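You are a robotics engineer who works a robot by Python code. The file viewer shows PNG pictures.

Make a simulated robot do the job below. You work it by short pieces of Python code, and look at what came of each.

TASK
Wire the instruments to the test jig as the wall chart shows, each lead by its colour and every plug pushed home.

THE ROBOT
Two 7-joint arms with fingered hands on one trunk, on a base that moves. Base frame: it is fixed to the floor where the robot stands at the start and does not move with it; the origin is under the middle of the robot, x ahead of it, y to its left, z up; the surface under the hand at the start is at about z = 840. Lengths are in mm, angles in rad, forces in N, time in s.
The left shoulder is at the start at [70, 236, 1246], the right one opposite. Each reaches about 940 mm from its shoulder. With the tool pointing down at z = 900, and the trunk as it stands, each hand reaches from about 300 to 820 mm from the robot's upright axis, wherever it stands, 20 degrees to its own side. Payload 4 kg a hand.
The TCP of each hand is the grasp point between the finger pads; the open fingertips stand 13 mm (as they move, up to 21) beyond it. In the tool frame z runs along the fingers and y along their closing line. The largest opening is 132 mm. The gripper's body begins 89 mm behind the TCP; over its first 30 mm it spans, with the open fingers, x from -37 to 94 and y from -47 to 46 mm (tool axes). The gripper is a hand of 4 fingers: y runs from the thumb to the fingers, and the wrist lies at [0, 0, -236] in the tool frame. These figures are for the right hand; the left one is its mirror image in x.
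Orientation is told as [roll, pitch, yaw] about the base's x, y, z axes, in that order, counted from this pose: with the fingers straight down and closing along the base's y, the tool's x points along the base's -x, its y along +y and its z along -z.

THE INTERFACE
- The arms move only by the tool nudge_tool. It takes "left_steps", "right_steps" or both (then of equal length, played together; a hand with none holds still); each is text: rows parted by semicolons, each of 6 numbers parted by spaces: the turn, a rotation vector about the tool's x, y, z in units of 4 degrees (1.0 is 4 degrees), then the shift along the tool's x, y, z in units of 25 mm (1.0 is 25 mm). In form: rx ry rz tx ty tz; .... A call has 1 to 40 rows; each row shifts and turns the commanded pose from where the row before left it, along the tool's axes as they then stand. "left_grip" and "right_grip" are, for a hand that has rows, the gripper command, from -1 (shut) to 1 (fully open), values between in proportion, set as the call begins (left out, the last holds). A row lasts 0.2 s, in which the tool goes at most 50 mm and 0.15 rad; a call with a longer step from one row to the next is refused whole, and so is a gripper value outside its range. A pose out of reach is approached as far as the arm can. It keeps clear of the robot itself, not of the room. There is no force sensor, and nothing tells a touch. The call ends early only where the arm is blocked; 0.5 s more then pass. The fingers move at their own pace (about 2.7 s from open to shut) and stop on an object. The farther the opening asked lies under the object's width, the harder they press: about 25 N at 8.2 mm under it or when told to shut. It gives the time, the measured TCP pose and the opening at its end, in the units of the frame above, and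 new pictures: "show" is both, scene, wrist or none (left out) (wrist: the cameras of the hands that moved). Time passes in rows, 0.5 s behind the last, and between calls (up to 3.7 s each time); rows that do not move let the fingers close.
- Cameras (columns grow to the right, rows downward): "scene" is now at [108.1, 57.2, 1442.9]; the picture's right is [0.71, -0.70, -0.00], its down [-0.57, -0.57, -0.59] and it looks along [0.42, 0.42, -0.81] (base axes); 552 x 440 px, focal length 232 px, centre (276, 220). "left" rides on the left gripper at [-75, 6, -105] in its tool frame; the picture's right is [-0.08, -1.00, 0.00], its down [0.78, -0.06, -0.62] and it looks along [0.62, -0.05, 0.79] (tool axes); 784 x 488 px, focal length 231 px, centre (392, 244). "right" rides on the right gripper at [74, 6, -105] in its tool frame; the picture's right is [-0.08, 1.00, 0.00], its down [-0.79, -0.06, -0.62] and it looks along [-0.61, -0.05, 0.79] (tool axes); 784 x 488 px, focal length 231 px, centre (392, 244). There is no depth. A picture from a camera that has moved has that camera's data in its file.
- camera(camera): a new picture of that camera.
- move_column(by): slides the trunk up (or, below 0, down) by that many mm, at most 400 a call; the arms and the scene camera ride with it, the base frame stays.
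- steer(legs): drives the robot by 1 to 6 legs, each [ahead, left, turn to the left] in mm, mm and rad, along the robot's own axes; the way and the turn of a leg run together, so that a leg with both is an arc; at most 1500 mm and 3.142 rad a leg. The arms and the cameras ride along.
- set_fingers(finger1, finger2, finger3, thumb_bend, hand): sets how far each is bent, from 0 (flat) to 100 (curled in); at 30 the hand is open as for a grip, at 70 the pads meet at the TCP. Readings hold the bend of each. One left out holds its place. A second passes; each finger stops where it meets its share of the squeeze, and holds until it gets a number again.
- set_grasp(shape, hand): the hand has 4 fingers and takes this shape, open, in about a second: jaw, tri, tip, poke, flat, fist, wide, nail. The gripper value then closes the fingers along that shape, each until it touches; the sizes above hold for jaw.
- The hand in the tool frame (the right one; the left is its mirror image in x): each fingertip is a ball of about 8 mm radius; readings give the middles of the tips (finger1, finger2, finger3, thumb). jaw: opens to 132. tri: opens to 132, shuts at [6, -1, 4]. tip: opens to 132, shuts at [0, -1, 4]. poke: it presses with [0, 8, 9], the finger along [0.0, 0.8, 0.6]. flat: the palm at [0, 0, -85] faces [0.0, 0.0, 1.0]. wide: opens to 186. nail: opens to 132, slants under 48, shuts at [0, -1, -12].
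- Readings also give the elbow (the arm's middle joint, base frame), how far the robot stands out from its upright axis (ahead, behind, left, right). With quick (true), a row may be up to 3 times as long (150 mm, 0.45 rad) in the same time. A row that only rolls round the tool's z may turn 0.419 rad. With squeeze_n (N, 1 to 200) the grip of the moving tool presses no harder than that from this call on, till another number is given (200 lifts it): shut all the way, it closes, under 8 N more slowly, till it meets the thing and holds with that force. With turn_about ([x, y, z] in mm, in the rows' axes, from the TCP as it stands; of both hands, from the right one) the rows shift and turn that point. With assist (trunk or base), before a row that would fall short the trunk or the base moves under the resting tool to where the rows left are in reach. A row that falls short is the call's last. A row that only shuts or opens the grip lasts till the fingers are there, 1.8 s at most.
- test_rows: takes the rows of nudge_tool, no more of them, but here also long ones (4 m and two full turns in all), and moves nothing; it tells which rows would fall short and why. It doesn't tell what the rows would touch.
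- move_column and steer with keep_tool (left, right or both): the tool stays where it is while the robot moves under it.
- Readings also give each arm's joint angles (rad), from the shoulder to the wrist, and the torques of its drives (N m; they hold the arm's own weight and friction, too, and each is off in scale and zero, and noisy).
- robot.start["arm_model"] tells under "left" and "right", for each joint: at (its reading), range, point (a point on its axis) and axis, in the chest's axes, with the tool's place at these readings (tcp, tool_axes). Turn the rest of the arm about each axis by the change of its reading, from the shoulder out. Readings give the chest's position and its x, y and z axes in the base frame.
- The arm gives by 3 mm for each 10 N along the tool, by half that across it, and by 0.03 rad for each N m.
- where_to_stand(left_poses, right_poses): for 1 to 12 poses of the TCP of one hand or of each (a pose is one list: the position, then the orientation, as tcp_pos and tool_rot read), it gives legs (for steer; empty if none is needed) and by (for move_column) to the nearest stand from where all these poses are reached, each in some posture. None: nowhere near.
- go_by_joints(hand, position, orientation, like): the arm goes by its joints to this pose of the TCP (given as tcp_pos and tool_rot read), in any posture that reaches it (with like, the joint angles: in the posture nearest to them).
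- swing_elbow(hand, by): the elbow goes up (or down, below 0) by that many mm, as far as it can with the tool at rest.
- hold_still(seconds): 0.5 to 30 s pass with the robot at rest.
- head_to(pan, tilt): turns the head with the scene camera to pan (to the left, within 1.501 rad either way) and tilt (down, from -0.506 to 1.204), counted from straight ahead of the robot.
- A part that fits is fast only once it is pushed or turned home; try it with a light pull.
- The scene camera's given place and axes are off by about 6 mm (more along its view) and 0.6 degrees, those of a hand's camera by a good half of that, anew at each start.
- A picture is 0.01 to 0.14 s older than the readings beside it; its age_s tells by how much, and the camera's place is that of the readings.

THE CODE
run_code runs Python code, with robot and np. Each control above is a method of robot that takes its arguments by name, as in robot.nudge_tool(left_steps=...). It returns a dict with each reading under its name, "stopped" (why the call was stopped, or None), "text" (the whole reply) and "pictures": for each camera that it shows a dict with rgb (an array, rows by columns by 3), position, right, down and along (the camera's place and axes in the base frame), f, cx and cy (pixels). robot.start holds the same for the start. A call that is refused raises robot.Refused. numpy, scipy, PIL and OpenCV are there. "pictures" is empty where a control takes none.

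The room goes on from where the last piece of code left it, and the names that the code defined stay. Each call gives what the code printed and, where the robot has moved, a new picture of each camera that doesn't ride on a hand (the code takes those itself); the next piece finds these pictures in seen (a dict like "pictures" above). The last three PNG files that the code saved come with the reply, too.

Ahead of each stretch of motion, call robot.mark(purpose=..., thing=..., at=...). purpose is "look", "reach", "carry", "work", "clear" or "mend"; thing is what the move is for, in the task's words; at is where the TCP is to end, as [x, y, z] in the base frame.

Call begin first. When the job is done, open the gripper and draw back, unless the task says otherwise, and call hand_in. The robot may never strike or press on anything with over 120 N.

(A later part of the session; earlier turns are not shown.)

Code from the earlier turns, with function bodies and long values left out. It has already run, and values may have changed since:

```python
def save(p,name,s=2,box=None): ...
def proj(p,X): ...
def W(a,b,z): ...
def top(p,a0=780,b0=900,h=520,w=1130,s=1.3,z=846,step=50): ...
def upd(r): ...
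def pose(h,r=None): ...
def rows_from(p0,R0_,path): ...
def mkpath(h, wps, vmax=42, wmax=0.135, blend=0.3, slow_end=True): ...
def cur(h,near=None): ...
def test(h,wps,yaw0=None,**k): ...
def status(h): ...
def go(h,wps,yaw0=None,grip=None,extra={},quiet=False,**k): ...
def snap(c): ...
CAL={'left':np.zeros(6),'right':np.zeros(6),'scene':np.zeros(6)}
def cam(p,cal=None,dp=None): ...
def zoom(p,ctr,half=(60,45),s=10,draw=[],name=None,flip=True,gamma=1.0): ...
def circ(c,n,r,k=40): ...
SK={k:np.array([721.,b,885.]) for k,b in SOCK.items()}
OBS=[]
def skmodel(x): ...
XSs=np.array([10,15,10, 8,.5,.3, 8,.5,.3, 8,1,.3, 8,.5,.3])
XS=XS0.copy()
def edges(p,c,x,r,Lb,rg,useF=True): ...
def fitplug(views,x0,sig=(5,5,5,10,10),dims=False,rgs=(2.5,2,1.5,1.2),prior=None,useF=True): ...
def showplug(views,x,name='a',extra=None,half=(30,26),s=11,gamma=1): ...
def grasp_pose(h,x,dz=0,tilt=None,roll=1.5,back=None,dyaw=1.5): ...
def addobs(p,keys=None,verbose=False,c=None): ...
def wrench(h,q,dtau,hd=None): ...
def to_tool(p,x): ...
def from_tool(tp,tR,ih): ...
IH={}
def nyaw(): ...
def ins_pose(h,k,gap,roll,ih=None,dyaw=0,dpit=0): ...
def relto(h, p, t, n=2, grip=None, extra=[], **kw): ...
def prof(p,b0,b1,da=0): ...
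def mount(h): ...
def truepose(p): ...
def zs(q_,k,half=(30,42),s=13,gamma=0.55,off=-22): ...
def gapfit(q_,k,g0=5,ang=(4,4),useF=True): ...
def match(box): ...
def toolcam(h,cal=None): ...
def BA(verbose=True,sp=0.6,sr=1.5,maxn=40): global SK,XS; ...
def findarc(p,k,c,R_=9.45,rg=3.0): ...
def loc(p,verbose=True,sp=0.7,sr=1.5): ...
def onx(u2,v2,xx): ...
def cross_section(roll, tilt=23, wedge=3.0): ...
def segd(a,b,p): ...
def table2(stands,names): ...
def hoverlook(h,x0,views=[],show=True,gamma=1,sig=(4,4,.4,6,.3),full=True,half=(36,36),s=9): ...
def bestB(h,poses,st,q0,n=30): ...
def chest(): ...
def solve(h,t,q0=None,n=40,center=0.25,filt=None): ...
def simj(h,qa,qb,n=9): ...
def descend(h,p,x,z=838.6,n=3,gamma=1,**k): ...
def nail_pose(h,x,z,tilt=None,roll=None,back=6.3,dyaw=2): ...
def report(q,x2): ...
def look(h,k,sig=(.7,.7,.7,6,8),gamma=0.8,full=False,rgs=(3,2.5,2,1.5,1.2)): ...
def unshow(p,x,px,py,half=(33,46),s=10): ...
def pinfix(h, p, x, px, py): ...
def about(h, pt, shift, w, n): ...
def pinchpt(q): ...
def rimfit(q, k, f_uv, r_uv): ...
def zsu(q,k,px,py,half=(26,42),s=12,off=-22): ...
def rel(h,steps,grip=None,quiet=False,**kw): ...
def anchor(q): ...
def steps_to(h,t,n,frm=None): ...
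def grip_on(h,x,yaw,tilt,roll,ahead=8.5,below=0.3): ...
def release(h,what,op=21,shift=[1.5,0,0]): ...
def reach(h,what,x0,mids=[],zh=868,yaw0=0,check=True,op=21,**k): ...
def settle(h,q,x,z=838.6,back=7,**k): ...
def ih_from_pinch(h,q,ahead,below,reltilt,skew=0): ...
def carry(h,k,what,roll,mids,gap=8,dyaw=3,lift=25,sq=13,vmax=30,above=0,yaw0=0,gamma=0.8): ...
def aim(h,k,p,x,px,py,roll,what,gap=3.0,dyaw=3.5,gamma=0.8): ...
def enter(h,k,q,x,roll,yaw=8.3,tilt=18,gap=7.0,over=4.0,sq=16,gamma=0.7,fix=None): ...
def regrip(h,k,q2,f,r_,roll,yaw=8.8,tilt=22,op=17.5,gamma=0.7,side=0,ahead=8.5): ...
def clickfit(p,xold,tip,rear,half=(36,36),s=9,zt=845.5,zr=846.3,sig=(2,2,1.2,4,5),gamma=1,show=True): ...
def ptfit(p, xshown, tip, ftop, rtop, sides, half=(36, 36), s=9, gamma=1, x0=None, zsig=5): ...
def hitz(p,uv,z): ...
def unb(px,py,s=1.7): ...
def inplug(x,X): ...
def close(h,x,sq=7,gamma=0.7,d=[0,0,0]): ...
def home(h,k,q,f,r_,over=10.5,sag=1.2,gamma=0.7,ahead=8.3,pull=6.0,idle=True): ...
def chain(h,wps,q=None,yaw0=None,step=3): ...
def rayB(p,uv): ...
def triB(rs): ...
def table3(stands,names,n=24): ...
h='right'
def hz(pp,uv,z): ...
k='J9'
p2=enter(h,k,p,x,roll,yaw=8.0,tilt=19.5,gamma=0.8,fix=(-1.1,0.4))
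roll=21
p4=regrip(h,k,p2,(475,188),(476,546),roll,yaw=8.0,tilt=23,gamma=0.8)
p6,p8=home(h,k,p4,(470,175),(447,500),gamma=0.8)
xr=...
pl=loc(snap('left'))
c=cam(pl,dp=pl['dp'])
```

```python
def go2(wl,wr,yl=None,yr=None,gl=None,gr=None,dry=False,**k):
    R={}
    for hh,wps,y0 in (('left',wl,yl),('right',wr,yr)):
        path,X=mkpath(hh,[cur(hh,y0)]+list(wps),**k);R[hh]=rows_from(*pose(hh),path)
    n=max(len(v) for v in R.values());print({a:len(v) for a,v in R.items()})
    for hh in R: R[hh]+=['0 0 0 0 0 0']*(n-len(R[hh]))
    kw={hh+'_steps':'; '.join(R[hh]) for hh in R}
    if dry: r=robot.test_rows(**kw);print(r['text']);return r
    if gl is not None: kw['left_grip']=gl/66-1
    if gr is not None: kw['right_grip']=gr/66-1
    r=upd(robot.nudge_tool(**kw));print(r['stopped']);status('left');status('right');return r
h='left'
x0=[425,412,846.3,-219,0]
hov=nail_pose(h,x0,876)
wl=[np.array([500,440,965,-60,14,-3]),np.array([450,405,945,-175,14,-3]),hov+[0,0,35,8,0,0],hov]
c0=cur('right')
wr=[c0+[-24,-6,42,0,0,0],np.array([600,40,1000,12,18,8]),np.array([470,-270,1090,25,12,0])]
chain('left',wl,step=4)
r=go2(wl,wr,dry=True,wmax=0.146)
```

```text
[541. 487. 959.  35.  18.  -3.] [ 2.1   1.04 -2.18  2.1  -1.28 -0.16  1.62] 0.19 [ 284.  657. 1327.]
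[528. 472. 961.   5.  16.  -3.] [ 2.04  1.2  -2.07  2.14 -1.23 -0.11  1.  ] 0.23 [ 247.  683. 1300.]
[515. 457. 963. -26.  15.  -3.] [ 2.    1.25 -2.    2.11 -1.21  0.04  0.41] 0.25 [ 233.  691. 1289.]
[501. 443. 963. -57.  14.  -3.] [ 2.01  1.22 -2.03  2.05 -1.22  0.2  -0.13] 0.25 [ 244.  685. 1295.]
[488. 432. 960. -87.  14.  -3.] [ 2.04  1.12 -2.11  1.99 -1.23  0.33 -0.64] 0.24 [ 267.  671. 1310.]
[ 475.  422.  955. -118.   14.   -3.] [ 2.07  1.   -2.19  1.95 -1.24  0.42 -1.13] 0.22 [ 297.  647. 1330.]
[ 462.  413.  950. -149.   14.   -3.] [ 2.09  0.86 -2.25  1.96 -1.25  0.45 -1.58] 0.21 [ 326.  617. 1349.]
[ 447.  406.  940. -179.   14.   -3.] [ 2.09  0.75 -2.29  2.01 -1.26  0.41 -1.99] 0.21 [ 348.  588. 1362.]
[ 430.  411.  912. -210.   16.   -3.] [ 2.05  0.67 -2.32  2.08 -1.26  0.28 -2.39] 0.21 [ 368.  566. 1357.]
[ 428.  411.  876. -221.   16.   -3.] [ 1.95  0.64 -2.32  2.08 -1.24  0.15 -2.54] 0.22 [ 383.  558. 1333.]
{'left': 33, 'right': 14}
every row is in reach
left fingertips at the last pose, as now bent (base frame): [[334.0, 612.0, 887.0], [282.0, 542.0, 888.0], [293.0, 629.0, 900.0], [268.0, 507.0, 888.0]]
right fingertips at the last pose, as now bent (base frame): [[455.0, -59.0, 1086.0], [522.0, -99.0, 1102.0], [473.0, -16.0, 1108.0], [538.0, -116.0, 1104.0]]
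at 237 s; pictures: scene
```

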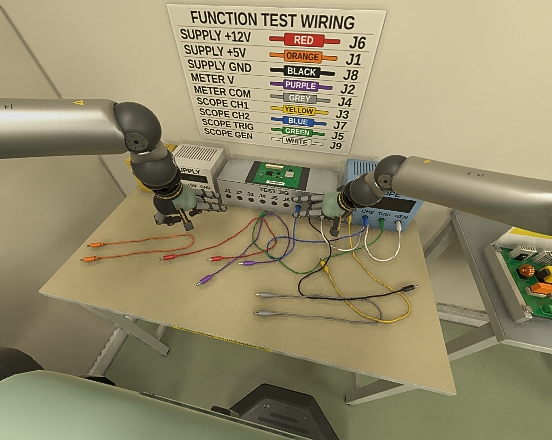

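```python
release('right','white plug in J9',op=18,shift=[3.5,0,0])
c0=cur('right')
wr=[c0+[-24,-6,42,0,0,0],np.array([590,20,1005,12,18,8]),np.array([430,-350,1090,25,12,0])]
robot.mark(purpose='reach',thing='purple plug',at=W(*hov[:2],840).tolist())
go2(wl,wr,wmax=0.146)
p,x=hoverlook(h,x0,sig=(6,6,.4,8,.3))
```

```text
{'left': 33, 'right': 16}
None
left t 242.2 pose [496.4 436.6 962.  -70.7  14.1  -2.8] open 21.2 q [ 2.09  1.17 -2.14  2.03 -1.19  0.27 -0.36] elbow [ 249.  678. 1309.] stopped None
   tips [[-23.1, 102.1, -12.2], [0.2, 18.5, -11.0], [23.9, 102.6, -12.6], [-0.1, -19.8, -13.5]] tq [12.1, -4.7, 6.99, -1.12, 0.38, 0.1, 0.03]
right t 242.2 pose [ 463.1 -274.5 1070.8   22.4   13.1    1.7] open 19.0 q [ 2.85  1.35 -2.55  2.12 -1.47  0.3   0.3 ] elbow [ 143. -437. 1327.] stopped None
   tips [[23.5, 102.5, -13.0], [0.1, 16.8, -10.9], [-22.9, 103.3, -11.6], [-0.2, -19.3, -12.8]] tq [7.16, -13.81, 6.99, -1.96, 0.27, -0.09, 0.04]
loc [ 1.    0.47  0.4  -0.46 -0.77  0.7 ] {'GND': [-3.8, 1.6], 'J1': [0.0, -0.1], 'J2': [0.0, -0.1], 'J6': [0.0, 0.1]}
plug [ 426.82  414.21  846.31 -220.89    0.01] [0.19 0.26 0.39 0.45 0.3 ] vs guess [ 1.82  2.21  0.01 -1.89  0.01]
at 242 s; pictures: scene, a.png, b.png
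```

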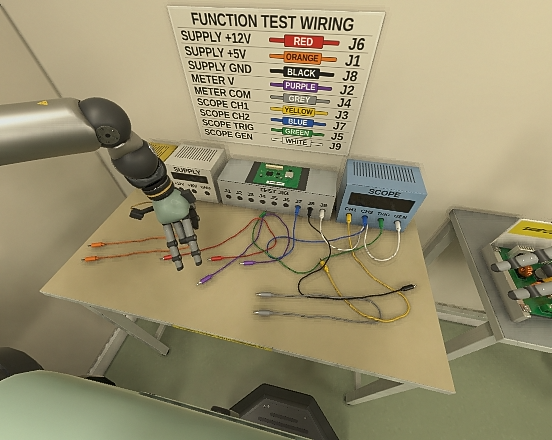

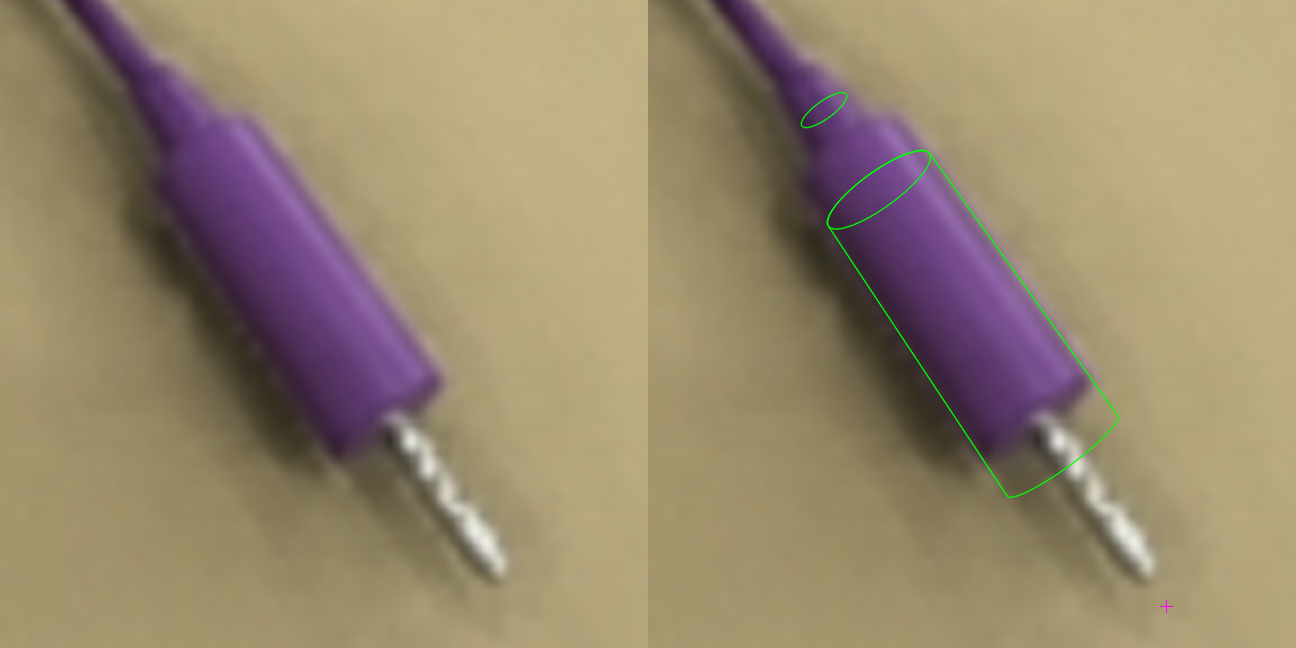

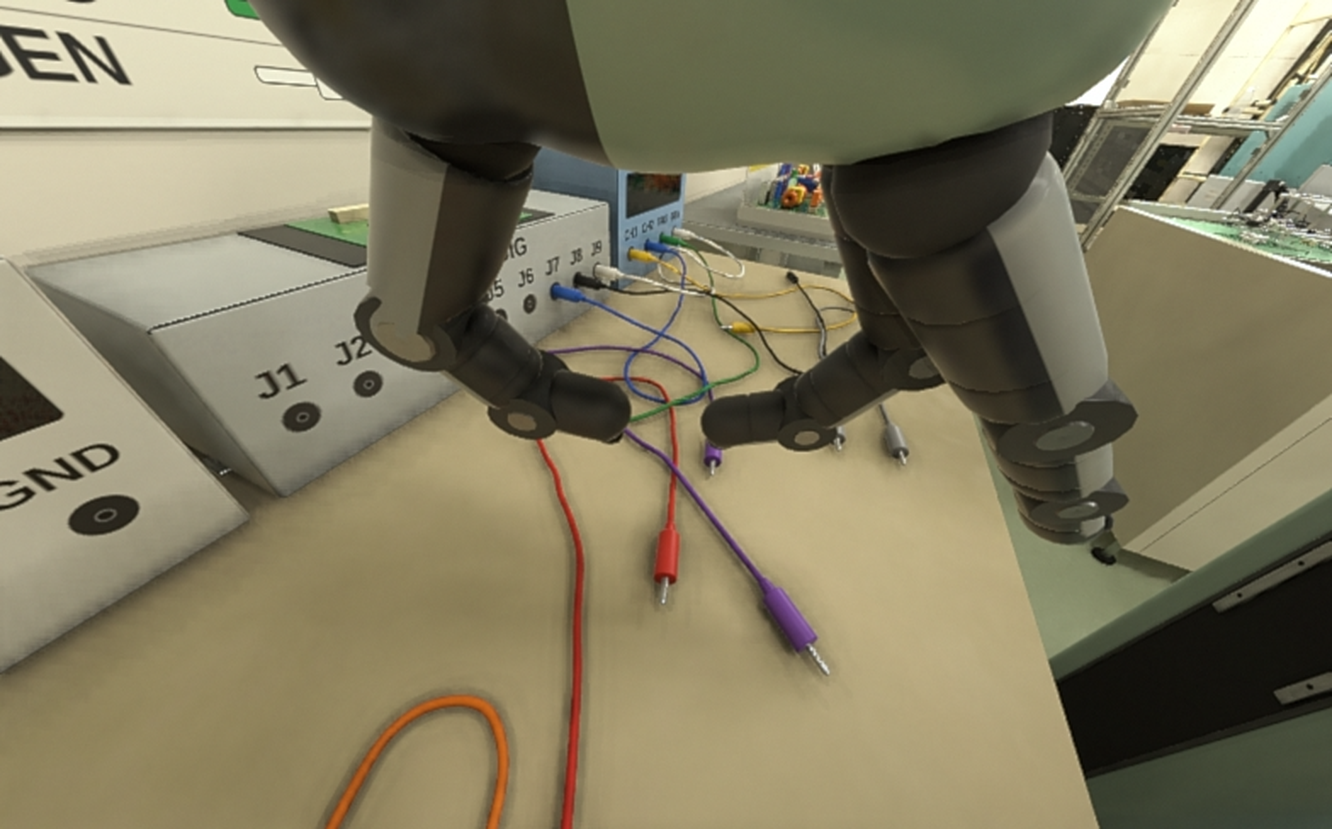

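```python
import copy,time
bak=(XS.copy(),copy.deepcopy(CAL),copy.deepcopy(SK))
t0=time.time()
allobs=OBS[:]
OBS[:]=[q for q in allobs if len(q['obs'])>=4 and q['id'] in (5,18,80,100,104,110,113,117,118,120,123,128)]+[q for q in allobs if q['id']<80 and q['cam']=='left' and len(q['obs'])>=4][:14]
print(len(OBS));XSs[[5,8,11,14]]=[1.0,1.0,0.3,0.5]
BA();print(time.time()-t0);OBS[:]=allobs
print({k_:np.round(SK[k_]-bak[2][k_],1).tolist() for k_ in SK})
```

```text
Traceback (most recent call last):
  File "code152", line 5, in <module>
    OBS[:]=[q for q in allobs if len(q['obs'])>=4 and q['id'] in (5,18,80,100,104,110,113,117,118,120,123,128)]+[q for q in allobs if q['id']<80 and q['cam']=='left' and len(q['obs'])>=4][:14]
                                                      ~^^^^^^
KeyError: 'id'
at 242 s; pictures: none, as the robot has not moved
```

```python
t0=time.time()
OBS[:]=[q for q in allobs if len(q['obs'])>=4 and q.get('id',-1) in (5,18,80,100,104,110,113,117,118,120,123,128)]+[q for q in allobs if q.get('id',-1)<80 and q['cam']=='left' and len(q['obs'])>=4][:12]
print(len(OBS));XSs[[5,8,11,14]]=[1.0,1.0,0.3,0.5]
BA();print(time.time()-t0);OBS[:]=allobs
print({k_:np.round(SK[k_]-bak[2][k_],1).tolist() for k_ in SK})
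```

```text
19
L [ 0.19  1.77  1.04 -1.37 -0.73 -2.67] [0.28 0.54 0.51 0.77 1.06 0.79]
R [-1.18  1.26  1.27  2.63  0.15  2.03] [0.28 0.53 0.51 1.04 1.01 0.79]
S [725.17  11.34 884.26 761.6   49.94  -0.   621.91  49.75   0.09 441.76  40.94   0.05  28.1   49.9   -0.16] [0.37 1.19 0.68]
cost 45.704024478372105 375
4.036418914794922
{'V': [-1.4, -5.4, -0.5], 'COM': [-1.2, -5.3, -0.5], 'P12': [-0.5, 1.4, -0.5], 'P5': [-0.3, 1.5, -0.5], 'GND': [-0.1, 1.7, -0.5], 'J1': [-0.3, -0.2, -0.5], 'J2': [-0.2, -0.1, -0.5], 'J3': [-0.0, -0.0, -0.5], 'J4': [0.1, 0.1, -0.5], 'J5': [0.3, 0.2, -0.5], 'J6': [0.4, 0.2, -0.5], 'J7': [0.6, 0.3, -0.5], 'J8': [0.7, 0.4, -0.5], 'J9': [0.9, 0.5, -0.5], 'CH1': [1.2, 0.5, -0.5], 'CH2': [1.4, 0.5, -0.5], 'TRIG': [1.6, 0.5, -0.5], 'GEN': [1.7, 0.5, -0.5]}
at 242 s; pictures: none, as the robot has not moved
```

```python
XS=bak[0].copy();CAL.update(copy.deepcopy(bak[1]))
XS[3:6]=[761.8,49.94,-1.0];XS[6:9]=[622.1,49.8,-0.2];SK=skmodel(XS)
h='left'
pside=loc(p)
x0=[429.5,412,846.3,-221,0]
x0,sd=fitplug([pside],x0,sig=(4,4,.4,6,.3),rgs=(5,4,3,2,1.5));print(x0)
hov=nail_pose(h,x0,876)
wl=[np.array([450,405,945,-175,14,-3]),hov+[0,0,35,8,0,0],hov]
r=test(h,wl,yaw0=-70,wmax=0.146)
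if r['text'].startswith('every'):
    go(h,wl,yaw0=-70,wmax=0.146)
    p,x=hoverlook(h,x0,sig=(3,3,.4,4,.3))
```

```text
loc [ 1.11  0.41  0.26 -1.27 -0.66  0.9 ] {'GND': [-0.1, -0.0], 'J1': [0.1, 0.0], 'J2': [0.1, -0.0], 'J6': [-0.0, 0.1]}
[ 429.47  411.93  846.3  -220.74    0.01]
20 rows
every row is in reach
left fingertips at the last pose, as now bent (base frame): [[339.0, 612.0, 887.0], [285.0, 544.0, 888.0], [299.0, 630.0, 900.0], [270.0, 509.0, 888.0]]
left t 246.7 pose [431.4 410.4 876.6 137.6  16.3  -2.7] open 21.2 q [ 1.99  0.61 -2.37  2.08 -1.2   0.17 -2.56] elbow [ 380.  552. 1346.] stopped None
   tips [[-23.1, 102.1, -12.2], [0.2, 18.5, -11.0], [23.9, 102.6, -12.6], [-0.1, -19.8, -13.5]] tq [15.71, -1.25, 5.33, -0.37, -0.46, 0.1, 0.02]
loc [0. 0. 0. 0. 0. 0.] {}
plug [ 431.    411.24  846.47 -220.25    0.07] [0.22 0.2  0.29 0.21 0.28] vs guess [ 1.53 -0.69  0.17  0.49  0.06]
at 247 s; pictures: scene, a.png, b.png
```

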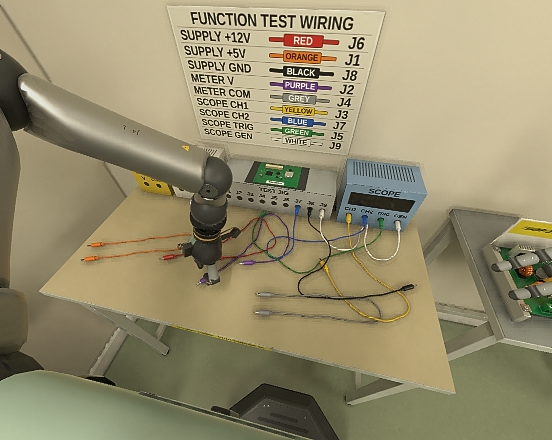

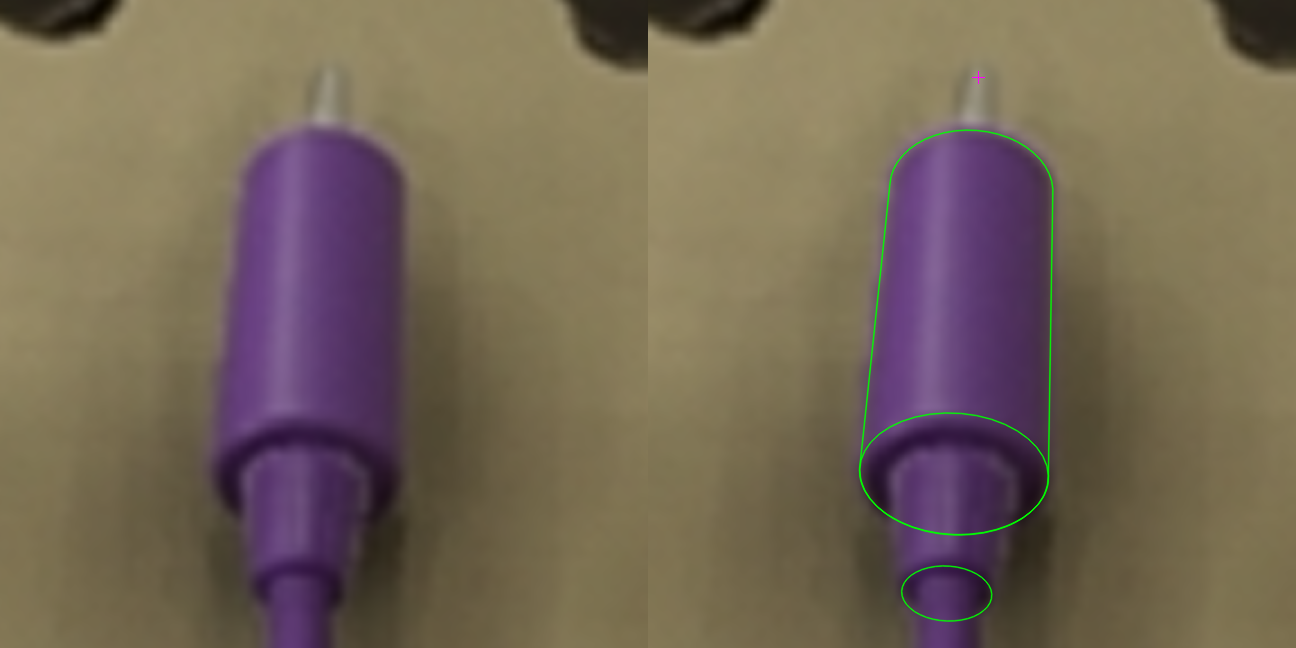

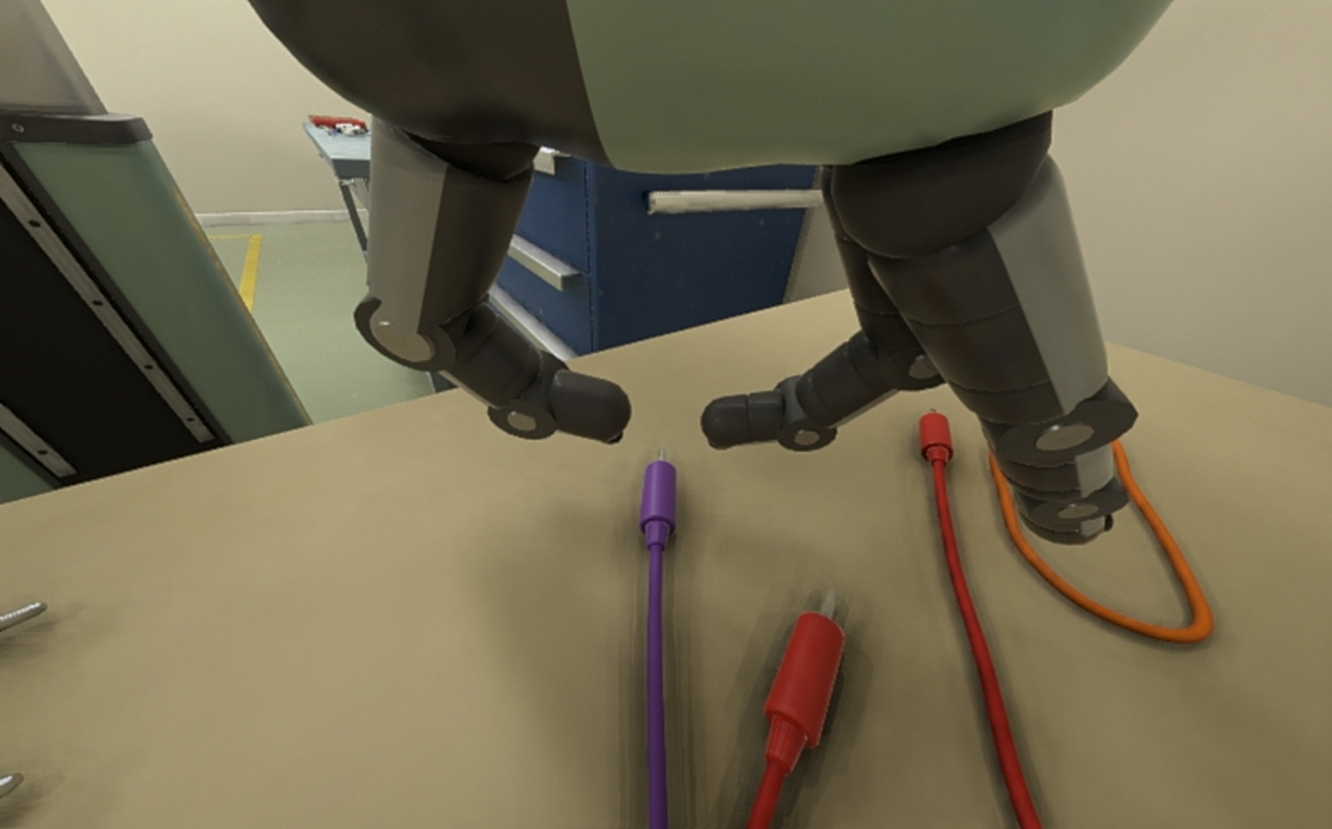

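```python
q_,x2=descend(h,p,x,z=838.5,back=7,n=3)
showplug([q_],x2,'a',half=(36,36),s=9)
```

```text
delta [  3.13  -1.17 -38.12] [-0.07 -0.31  0.3 ]
left t 247.7 pose [435.4 411.2 838.7 137.7  15.7  -3. ] open 21.2 q [ 1.86  0.62 -2.34  2.01 -1.19  0.07 -2.58] elbow [ 391.  552. 1312.] stopped None
   tips [[-22.8, 103.5, -11.7], [0.2, 18.5, -11.0], [23.9, 102.6, -12.6], [-0.1, -19.8, -13.5]] tq [16.18, -0.69, 5.2, 0.19, -0.24, -0.01, -0.01]
true [437.21 410.4  840.17] plug [ 431.84  411.22  847.1  -220.41    0.18] ahead of pinch 7.9 side -2.5 below 4.9 skew -2.0
at 248 s; pictures: scene, a.png
```

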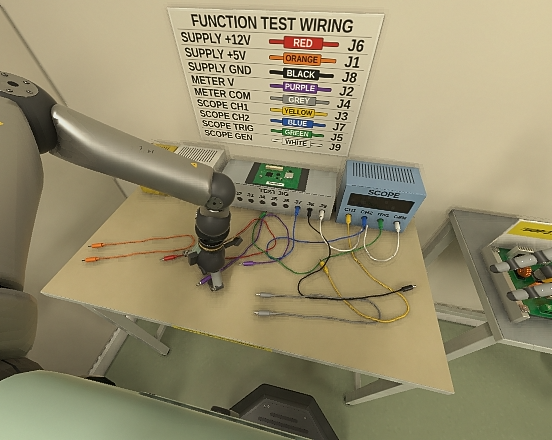

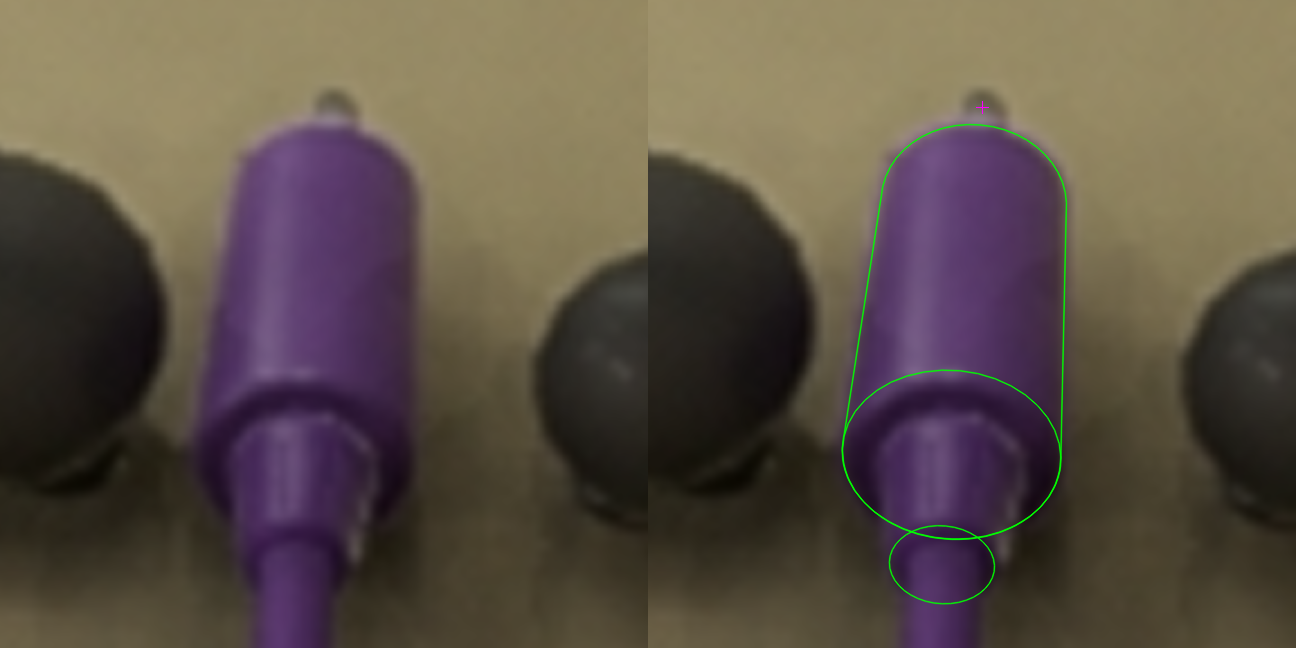

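```python
rel(h,[np.r_[-1.6,-1.0,-1.5]],quiet=True)
x2[2]=846.5
q_,x=close(h,x2,gamma=0.7)
```

```text
left t 249.9 pose [435.7 409.9 838.9 137.6  15.4  -3.4] open 7.7 q [ 1.85  0.62 -2.34  2.01 -1.19  0.07 -2.57] elbow [ 393.  552. 1309.] stopped None
   tips [[-22.6, 101.0, -11.0], [0.1, 9.9, -11.9], [22.9, 93.4, -5.3], [0.2, -15.1, -12.6]] tq [14.92, -1.44, 4.91, 0.51, -0.07, 0.3, -0.03]
true [435.31 409.16 839.02] plug [ 429.55  410.98  846.47 -221.79   -0.94] ahead of pinch 8.7 side -0.2 below 4.1 skew -0.5 rel tilt 16.5
at 250 s; pictures: scene, a.png
```

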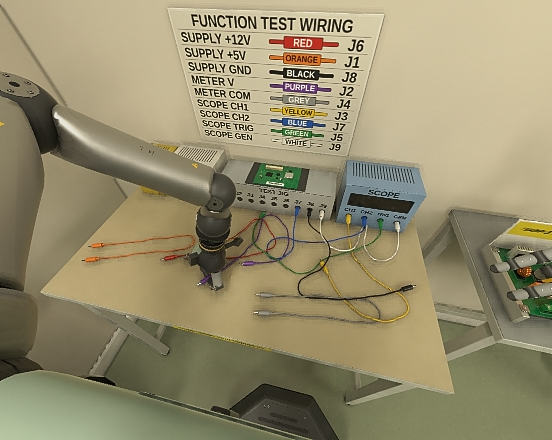

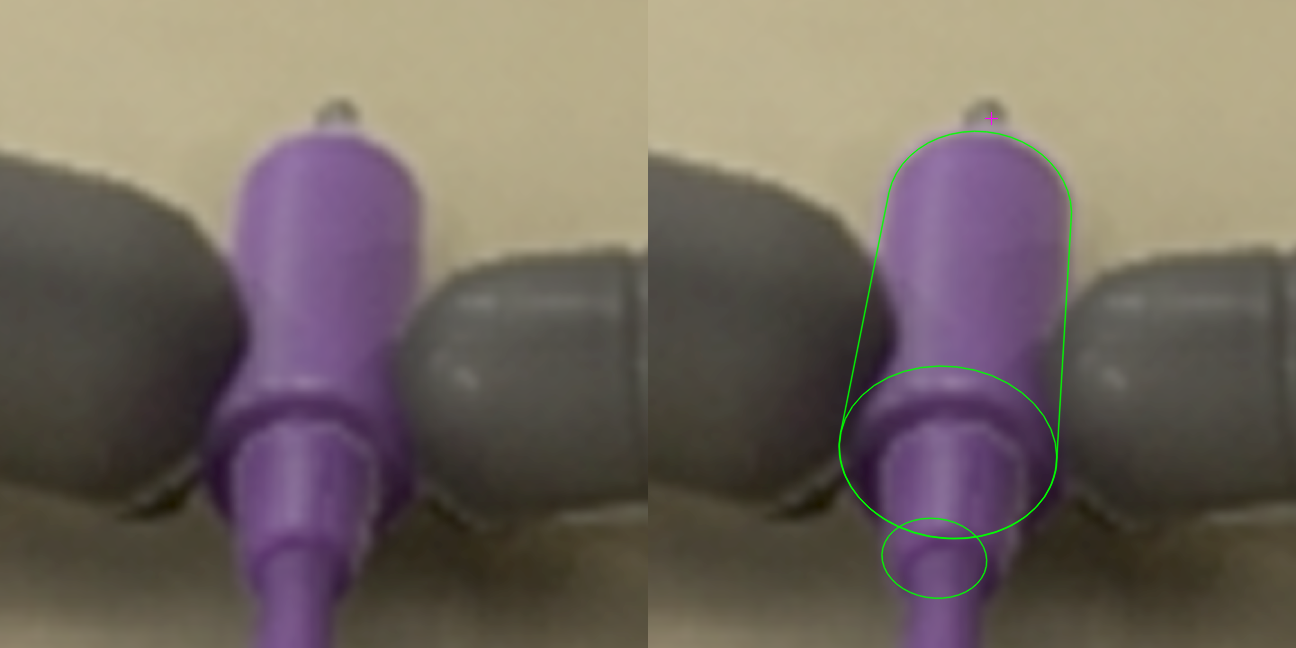

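```python
IH[h]=ih_from_pinch(h,q_,8.0,4.0,15.3,-0.5)
k='V';what='purple plug to METER V'
c0=cur(h,-222)
up=[c0+[0,0,30,3,0,0],np.array([470,385,950,-175,16,-3]),np.array([525,365,985,-75,22,-3]),np.array([600,380,1090,-15,45,0]),np.array([650,430,1280,0,62,0]),np.array([650,480,1470,8,70,0])]
chain(h,up,yaw0=-222,step=3)
r=test(h,up,yaw0=-222,wmax=0.146)
```

```text
[ 436.  410.  864. -220.   15.   -3.] [ 1.9   0.65 -2.31  2.03 -1.24  0.12 -2.55] 0.23 [ 384.  555. 1323.]
[ 453.  397.  911. -197.   16.   -3.] [ 2.    0.65 -2.3   1.95 -1.24  0.34 -2.25] 0.22 [ 375.  555. 1352.]
[ 470.  386.  945. -174.   16.   -3.] [ 2.06  0.67 -2.28  1.88 -1.24  0.5  -1.94] 0.23 [ 365.  561. 1367.]
[ 483.  380.  958. -151.   17.   -3.] [ 2.06  0.73 -2.25  1.83 -1.22  0.57 -1.62] 0.25 [ 353.  579. 1361.]
[ 496.  376.  967. -128.   19.   -3.] [ 2.04  0.83 -2.19  1.82 -1.19  0.57 -1.26] 0.28 [ 336.  604. 1348.]
[ 509.  371.  975. -105.   20.   -3.] [ 2.01  0.95 -2.11  1.86 -1.14  0.5  -0.87] 0.32 [ 312.  631. 1331.]
[523. 367. 986. -82.  22.  -3.] [ 1.97  1.06 -2.01  1.94 -1.1   0.39 -0.47] 0.37 [ 286.  654. 1314.]
[ 544.  369. 1012.  -60.   28.   -2.] [ 1.94  1.19 -1.89  2.04 -1.04  0.24 -0.1 ] 0.42 [ 253.  676. 1297.]
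[ 571.  374. 1049.  -38.   36.   -1.] [ 1.9   1.28 -1.77  2.16 -1.    0.01  0.27] 0.35 [ 226.  689. 1286.]
[ 600.  383. 1097.  -17.   45.   -0.] [ 1.95  1.25 -1.72  2.27 -1.06 -0.29  0.69] 0.24 [ 234.  684. 1297.]
[ 632.  412. 1211.   -5.   56.    0.] [ 2.2   1.19 -1.74  2.23 -1.18 -0.35  0.91] 0.29 [ 232.  676. 1338.]
[ 650.  443. 1330.    2.   64.    0.] [ 2.46  1.1  -1.81  2.09 -1.26 -0.33  0.98] 0.2 [ 223.  661. 1388.]
[ 650.  475. 1452.    7.   69.    0.] [ 2.66  1.   -1.83  1.86 -1.34 -0.24  0.92] 0.13 [ 210.  640. 1436.]
[ 650.  480. 1470.    8.   70.    0.] [ 2.68  0.98 -1.83  1.82 -1.34 -0.24  0.9 ] 0.12 [ 208.  635. 1443.]
36 rows
every row is in reach
left fingertips at the last pose, as now bent (base frame): [[491.0, 567.0, 1449.0], [457.0, 652.0, 1470.0], [507.0, 583.0, 1490.0], [444.0, 673.0, 1471.0]]
at 250 s; pictures: scene
```

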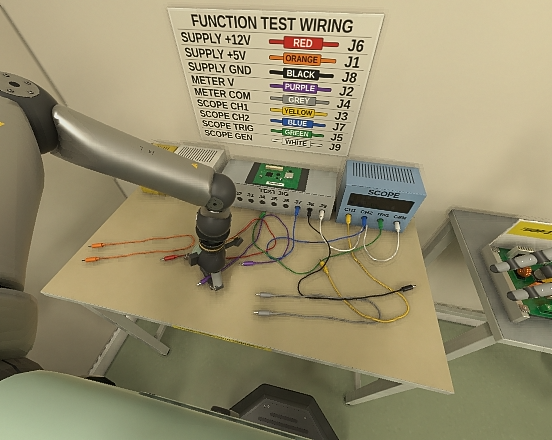

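```python
up=[c0+[0,0,30,3,0,0],np.array([470,385,950,-175,16,-3]),np.array([525,365,985,-75,22,-3]),np.array([590,380,1090,-15,45,0]),np.array([610,420,1260,0,65,0]),np.array([600,470,1470,8,76,0])]
r=test(h,up,yaw0=-222,wmax=0.146)
if r['text'].startswith('every'):
    robot.mark(purpose='carry',thing='purple plug to METER V, drawing its lead out from under the other leads',at=W(693,762,877).tolist())
    go(h,up[:-1],yaw0=-222,grip=0,extra=dict(squeeze_n=13),vmax=32,wmax=0.146)
    s=snap('scene');save(s,'a',5.5,box=(150,150,370,320));save(top(s),'c',1)
    q=snap(h);zoom(q,(392,240),(120,80),4,name='b',gamma=0.8)
```

```text
36 rows
every row is in reach
left fingertips at the last pose, as now bent (base frame): [[449.0, 542.0, 1447.0], [413.0, 626.0, 1469.0], [461.0, 556.0, 1490.0], [400.0, 647.0, 1470.0]]
left t 256.8 pose [ 612.   419.6 1256.1    0.    64.6    0.2] open 6.6 q [ 2.27  1.19 -1.68  2.35 -1.31 -0.47  1.11] elbow [ 223.  683. 1344.] stopped None
   tips [[-23.0, 84.6, 2.0], [0.1, 9.9, -11.9], [22.5, 77.8, 5.0], [-0.6, -14.0, -13.6]] tq [9.94, -5.39, 6.17, -3.14, 0.65, -1.17, 0.04]
at 257 s; pictures: scene, a.png, c.png, b.png
```

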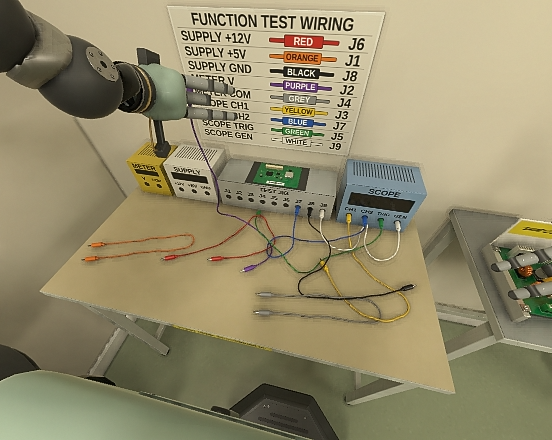

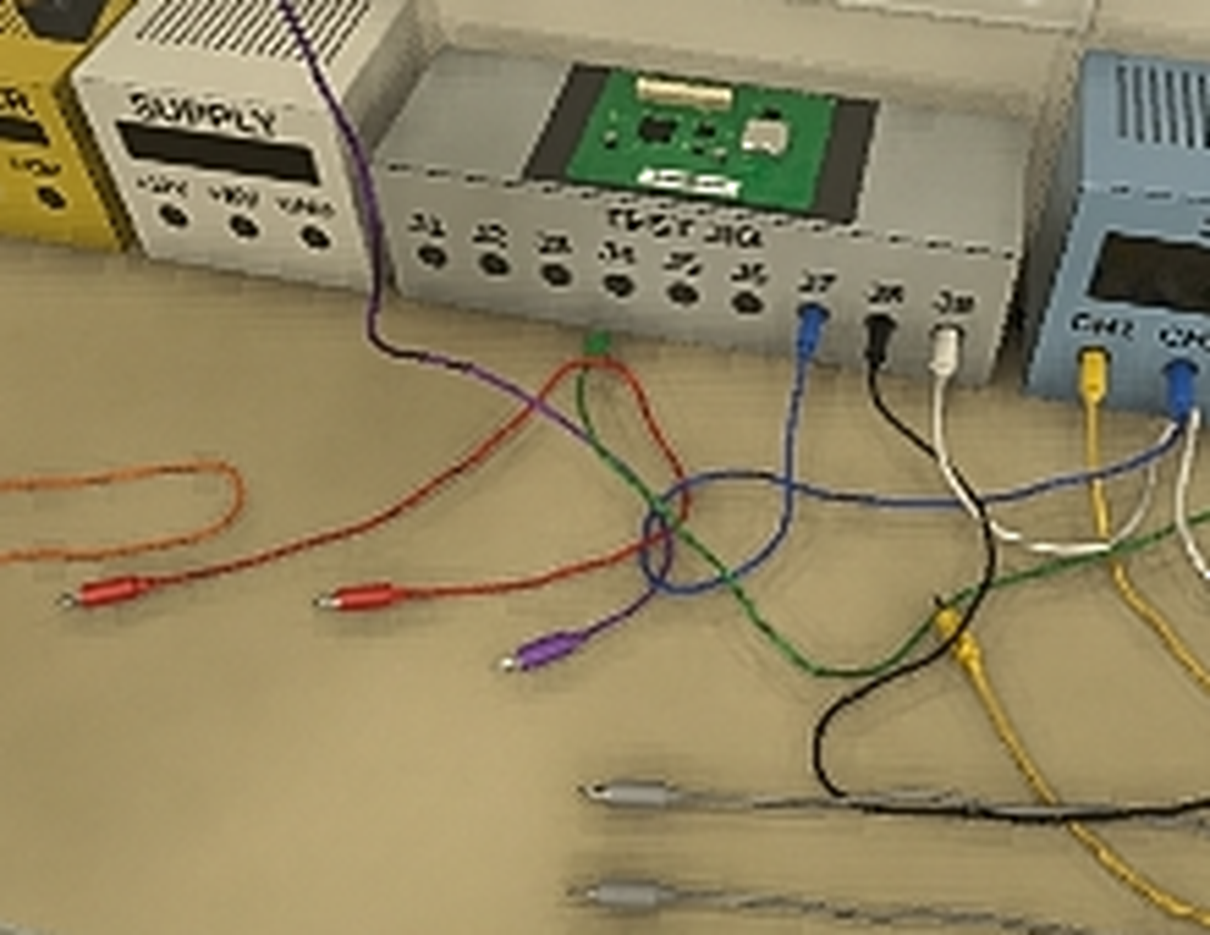

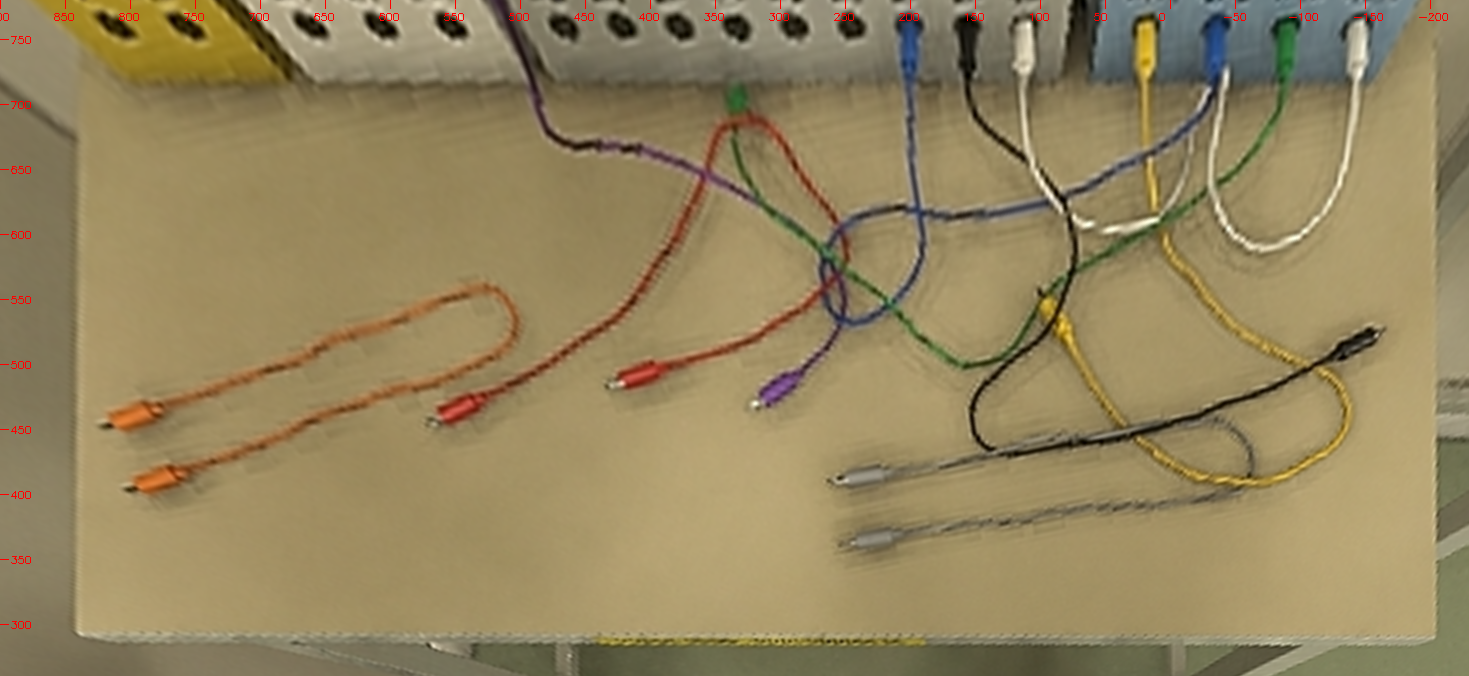

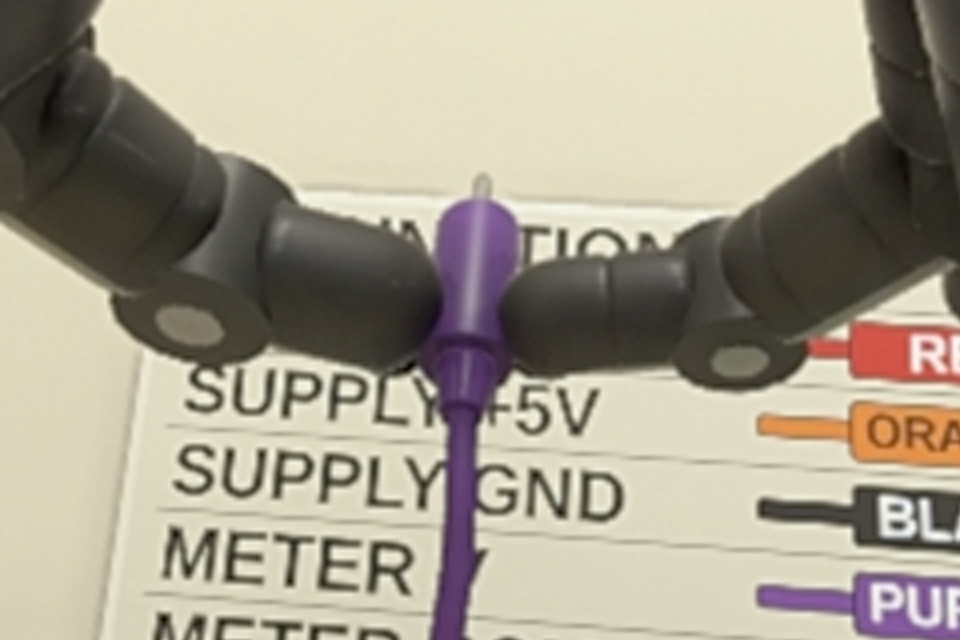

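```python
wp=[np.array([590,490,1480,8,76,0])]
r=test(h,wp,vmax=22)
if r['text'].startswith('every'):
    go(h,wp,vmax=22)
    s=snap('scene');save(s,'a',5.5,box=(130,130,350,300));save(top(s),'c',1)
    q=snap(h);zoom(q,(392,240),(120,80),4,name='b',gamma=0.8)
```

```text
12 rows
every row is in reach
left fingertips at the last pose, as now bent (base frame): [[433.0, 579.0, 1458.0], [393.0, 642.0, 1483.0], [442.0, 590.0, 1502.0], [381.0, 662.0, 1483.0]]
left t 260.6 pose [ 589.4  490.  1481.1    8.1   76.1   -0.1] open 5.4 q [ 2.7   1.11 -1.67  2.03 -1.47 -0.29  0.97] elbow [ 186.  667. 1409.] stopped None
   tips [[-23.0, 84.6, 2.0], [-0.4, 9.8, -10.0], [22.5, 77.8, 5.0], [-0.3, -14.4, -11.8]] tq [8.8, -7.22, 5.38, -3.64, 0.88, -0.98, 0.02]
at 262 s; pictures: scene, a.png, c.png, b.png
```

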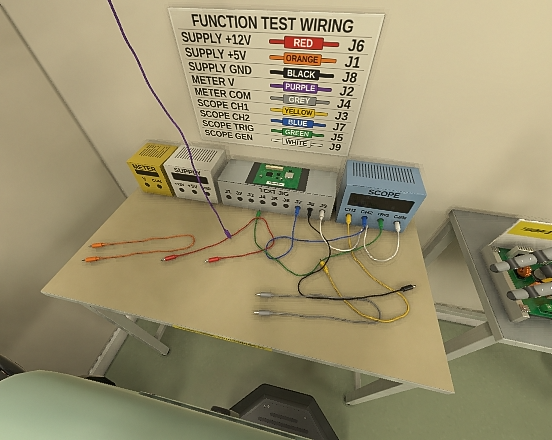

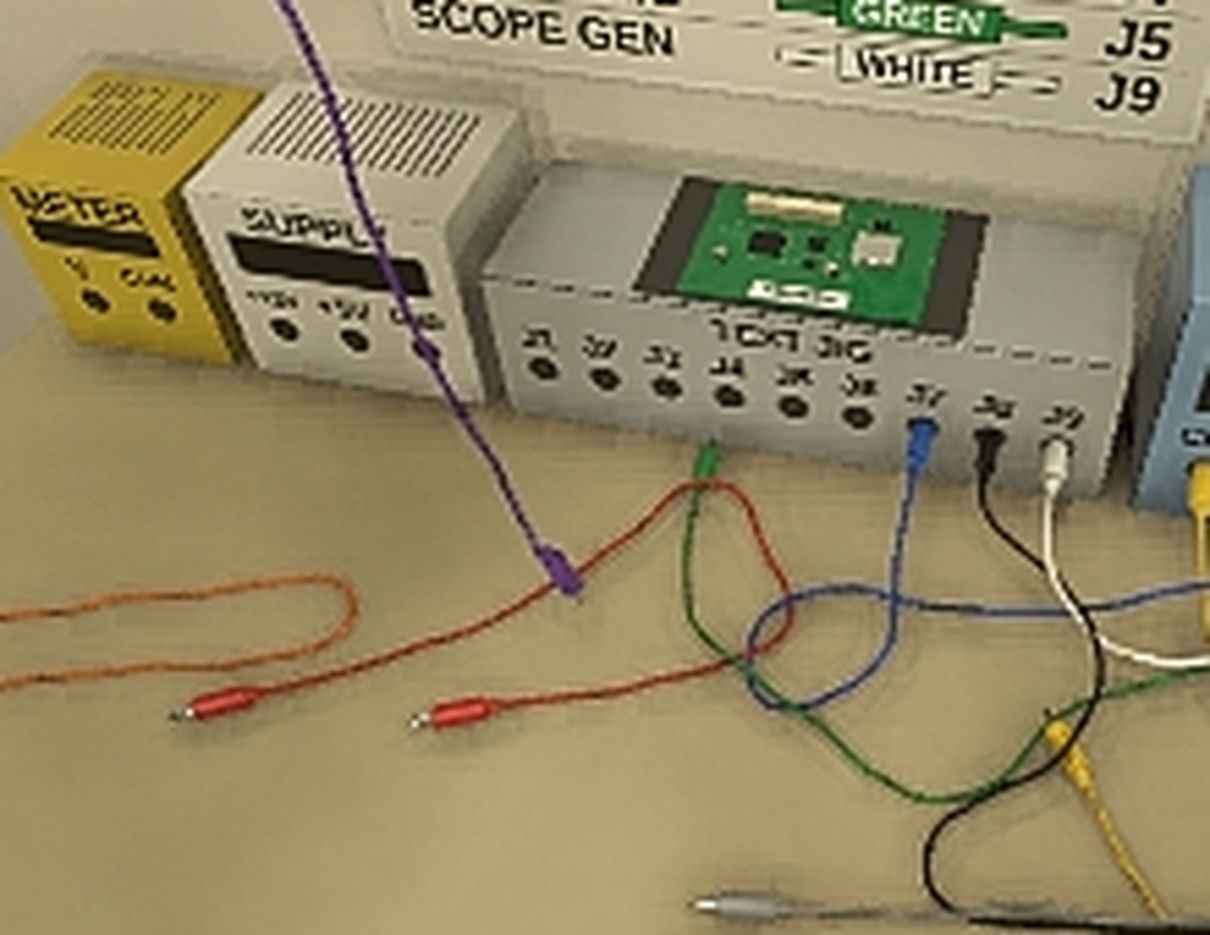

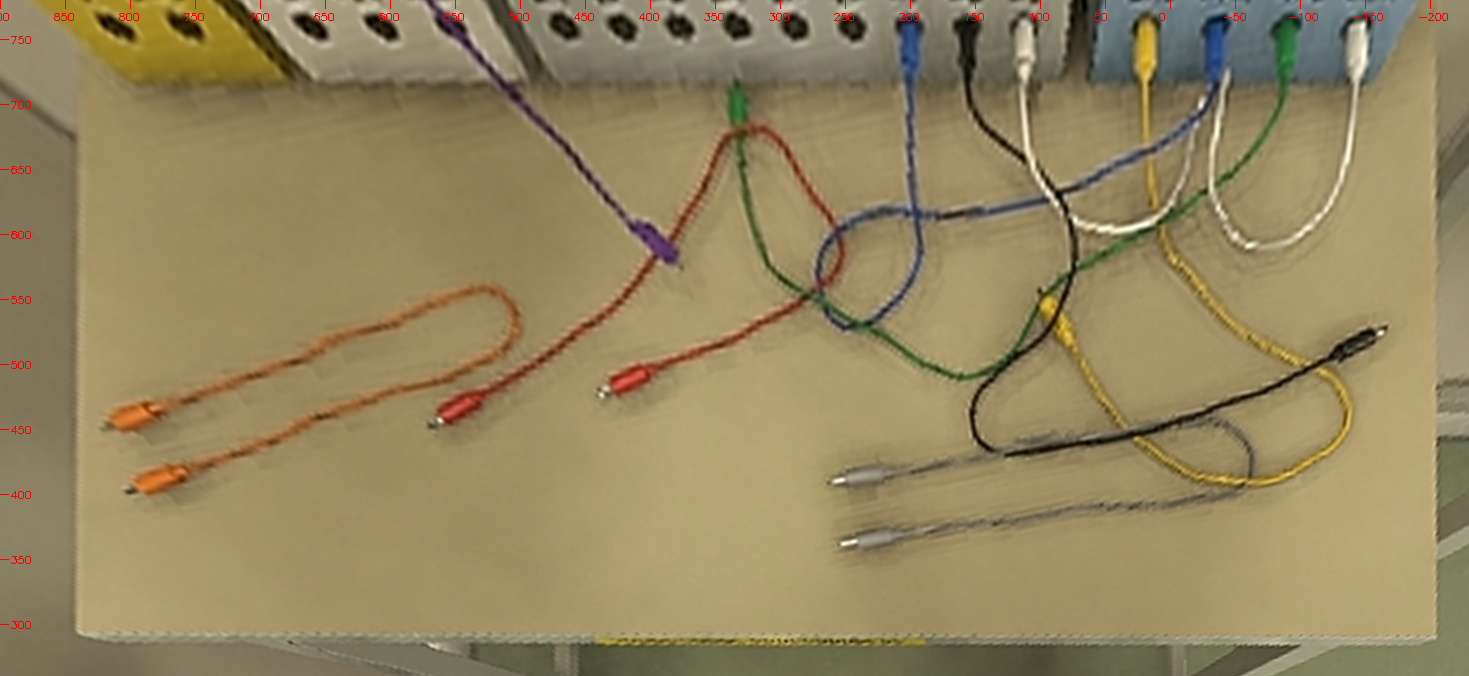

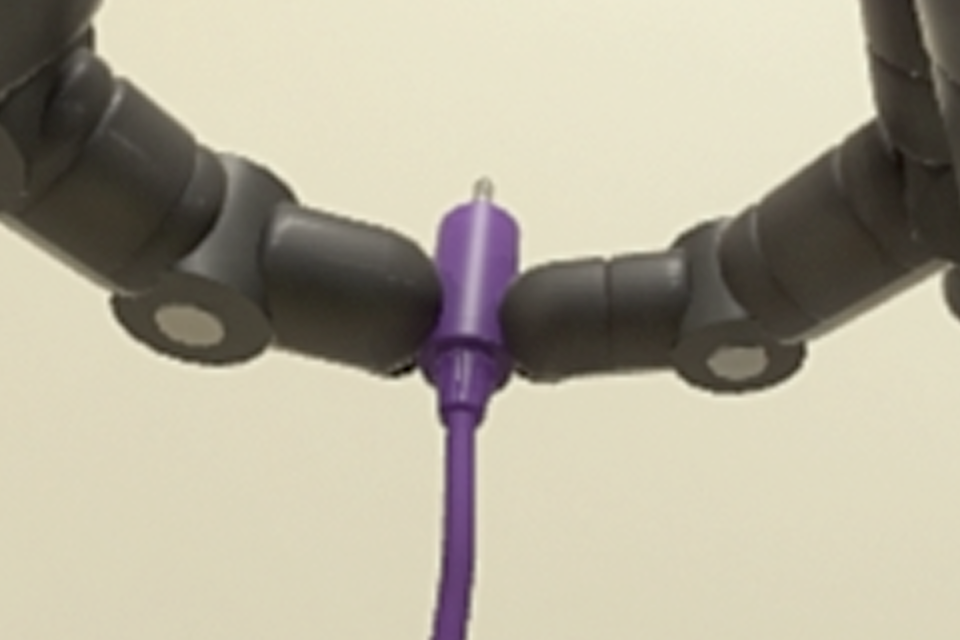

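```python
s=snap('scene');save(top(s),'c',1)
qr=snap('right');save(qr['rgb'][::-1,::-1],'b',1.7)
```

```text
at 267 s; pictures: c.png, b.png
```

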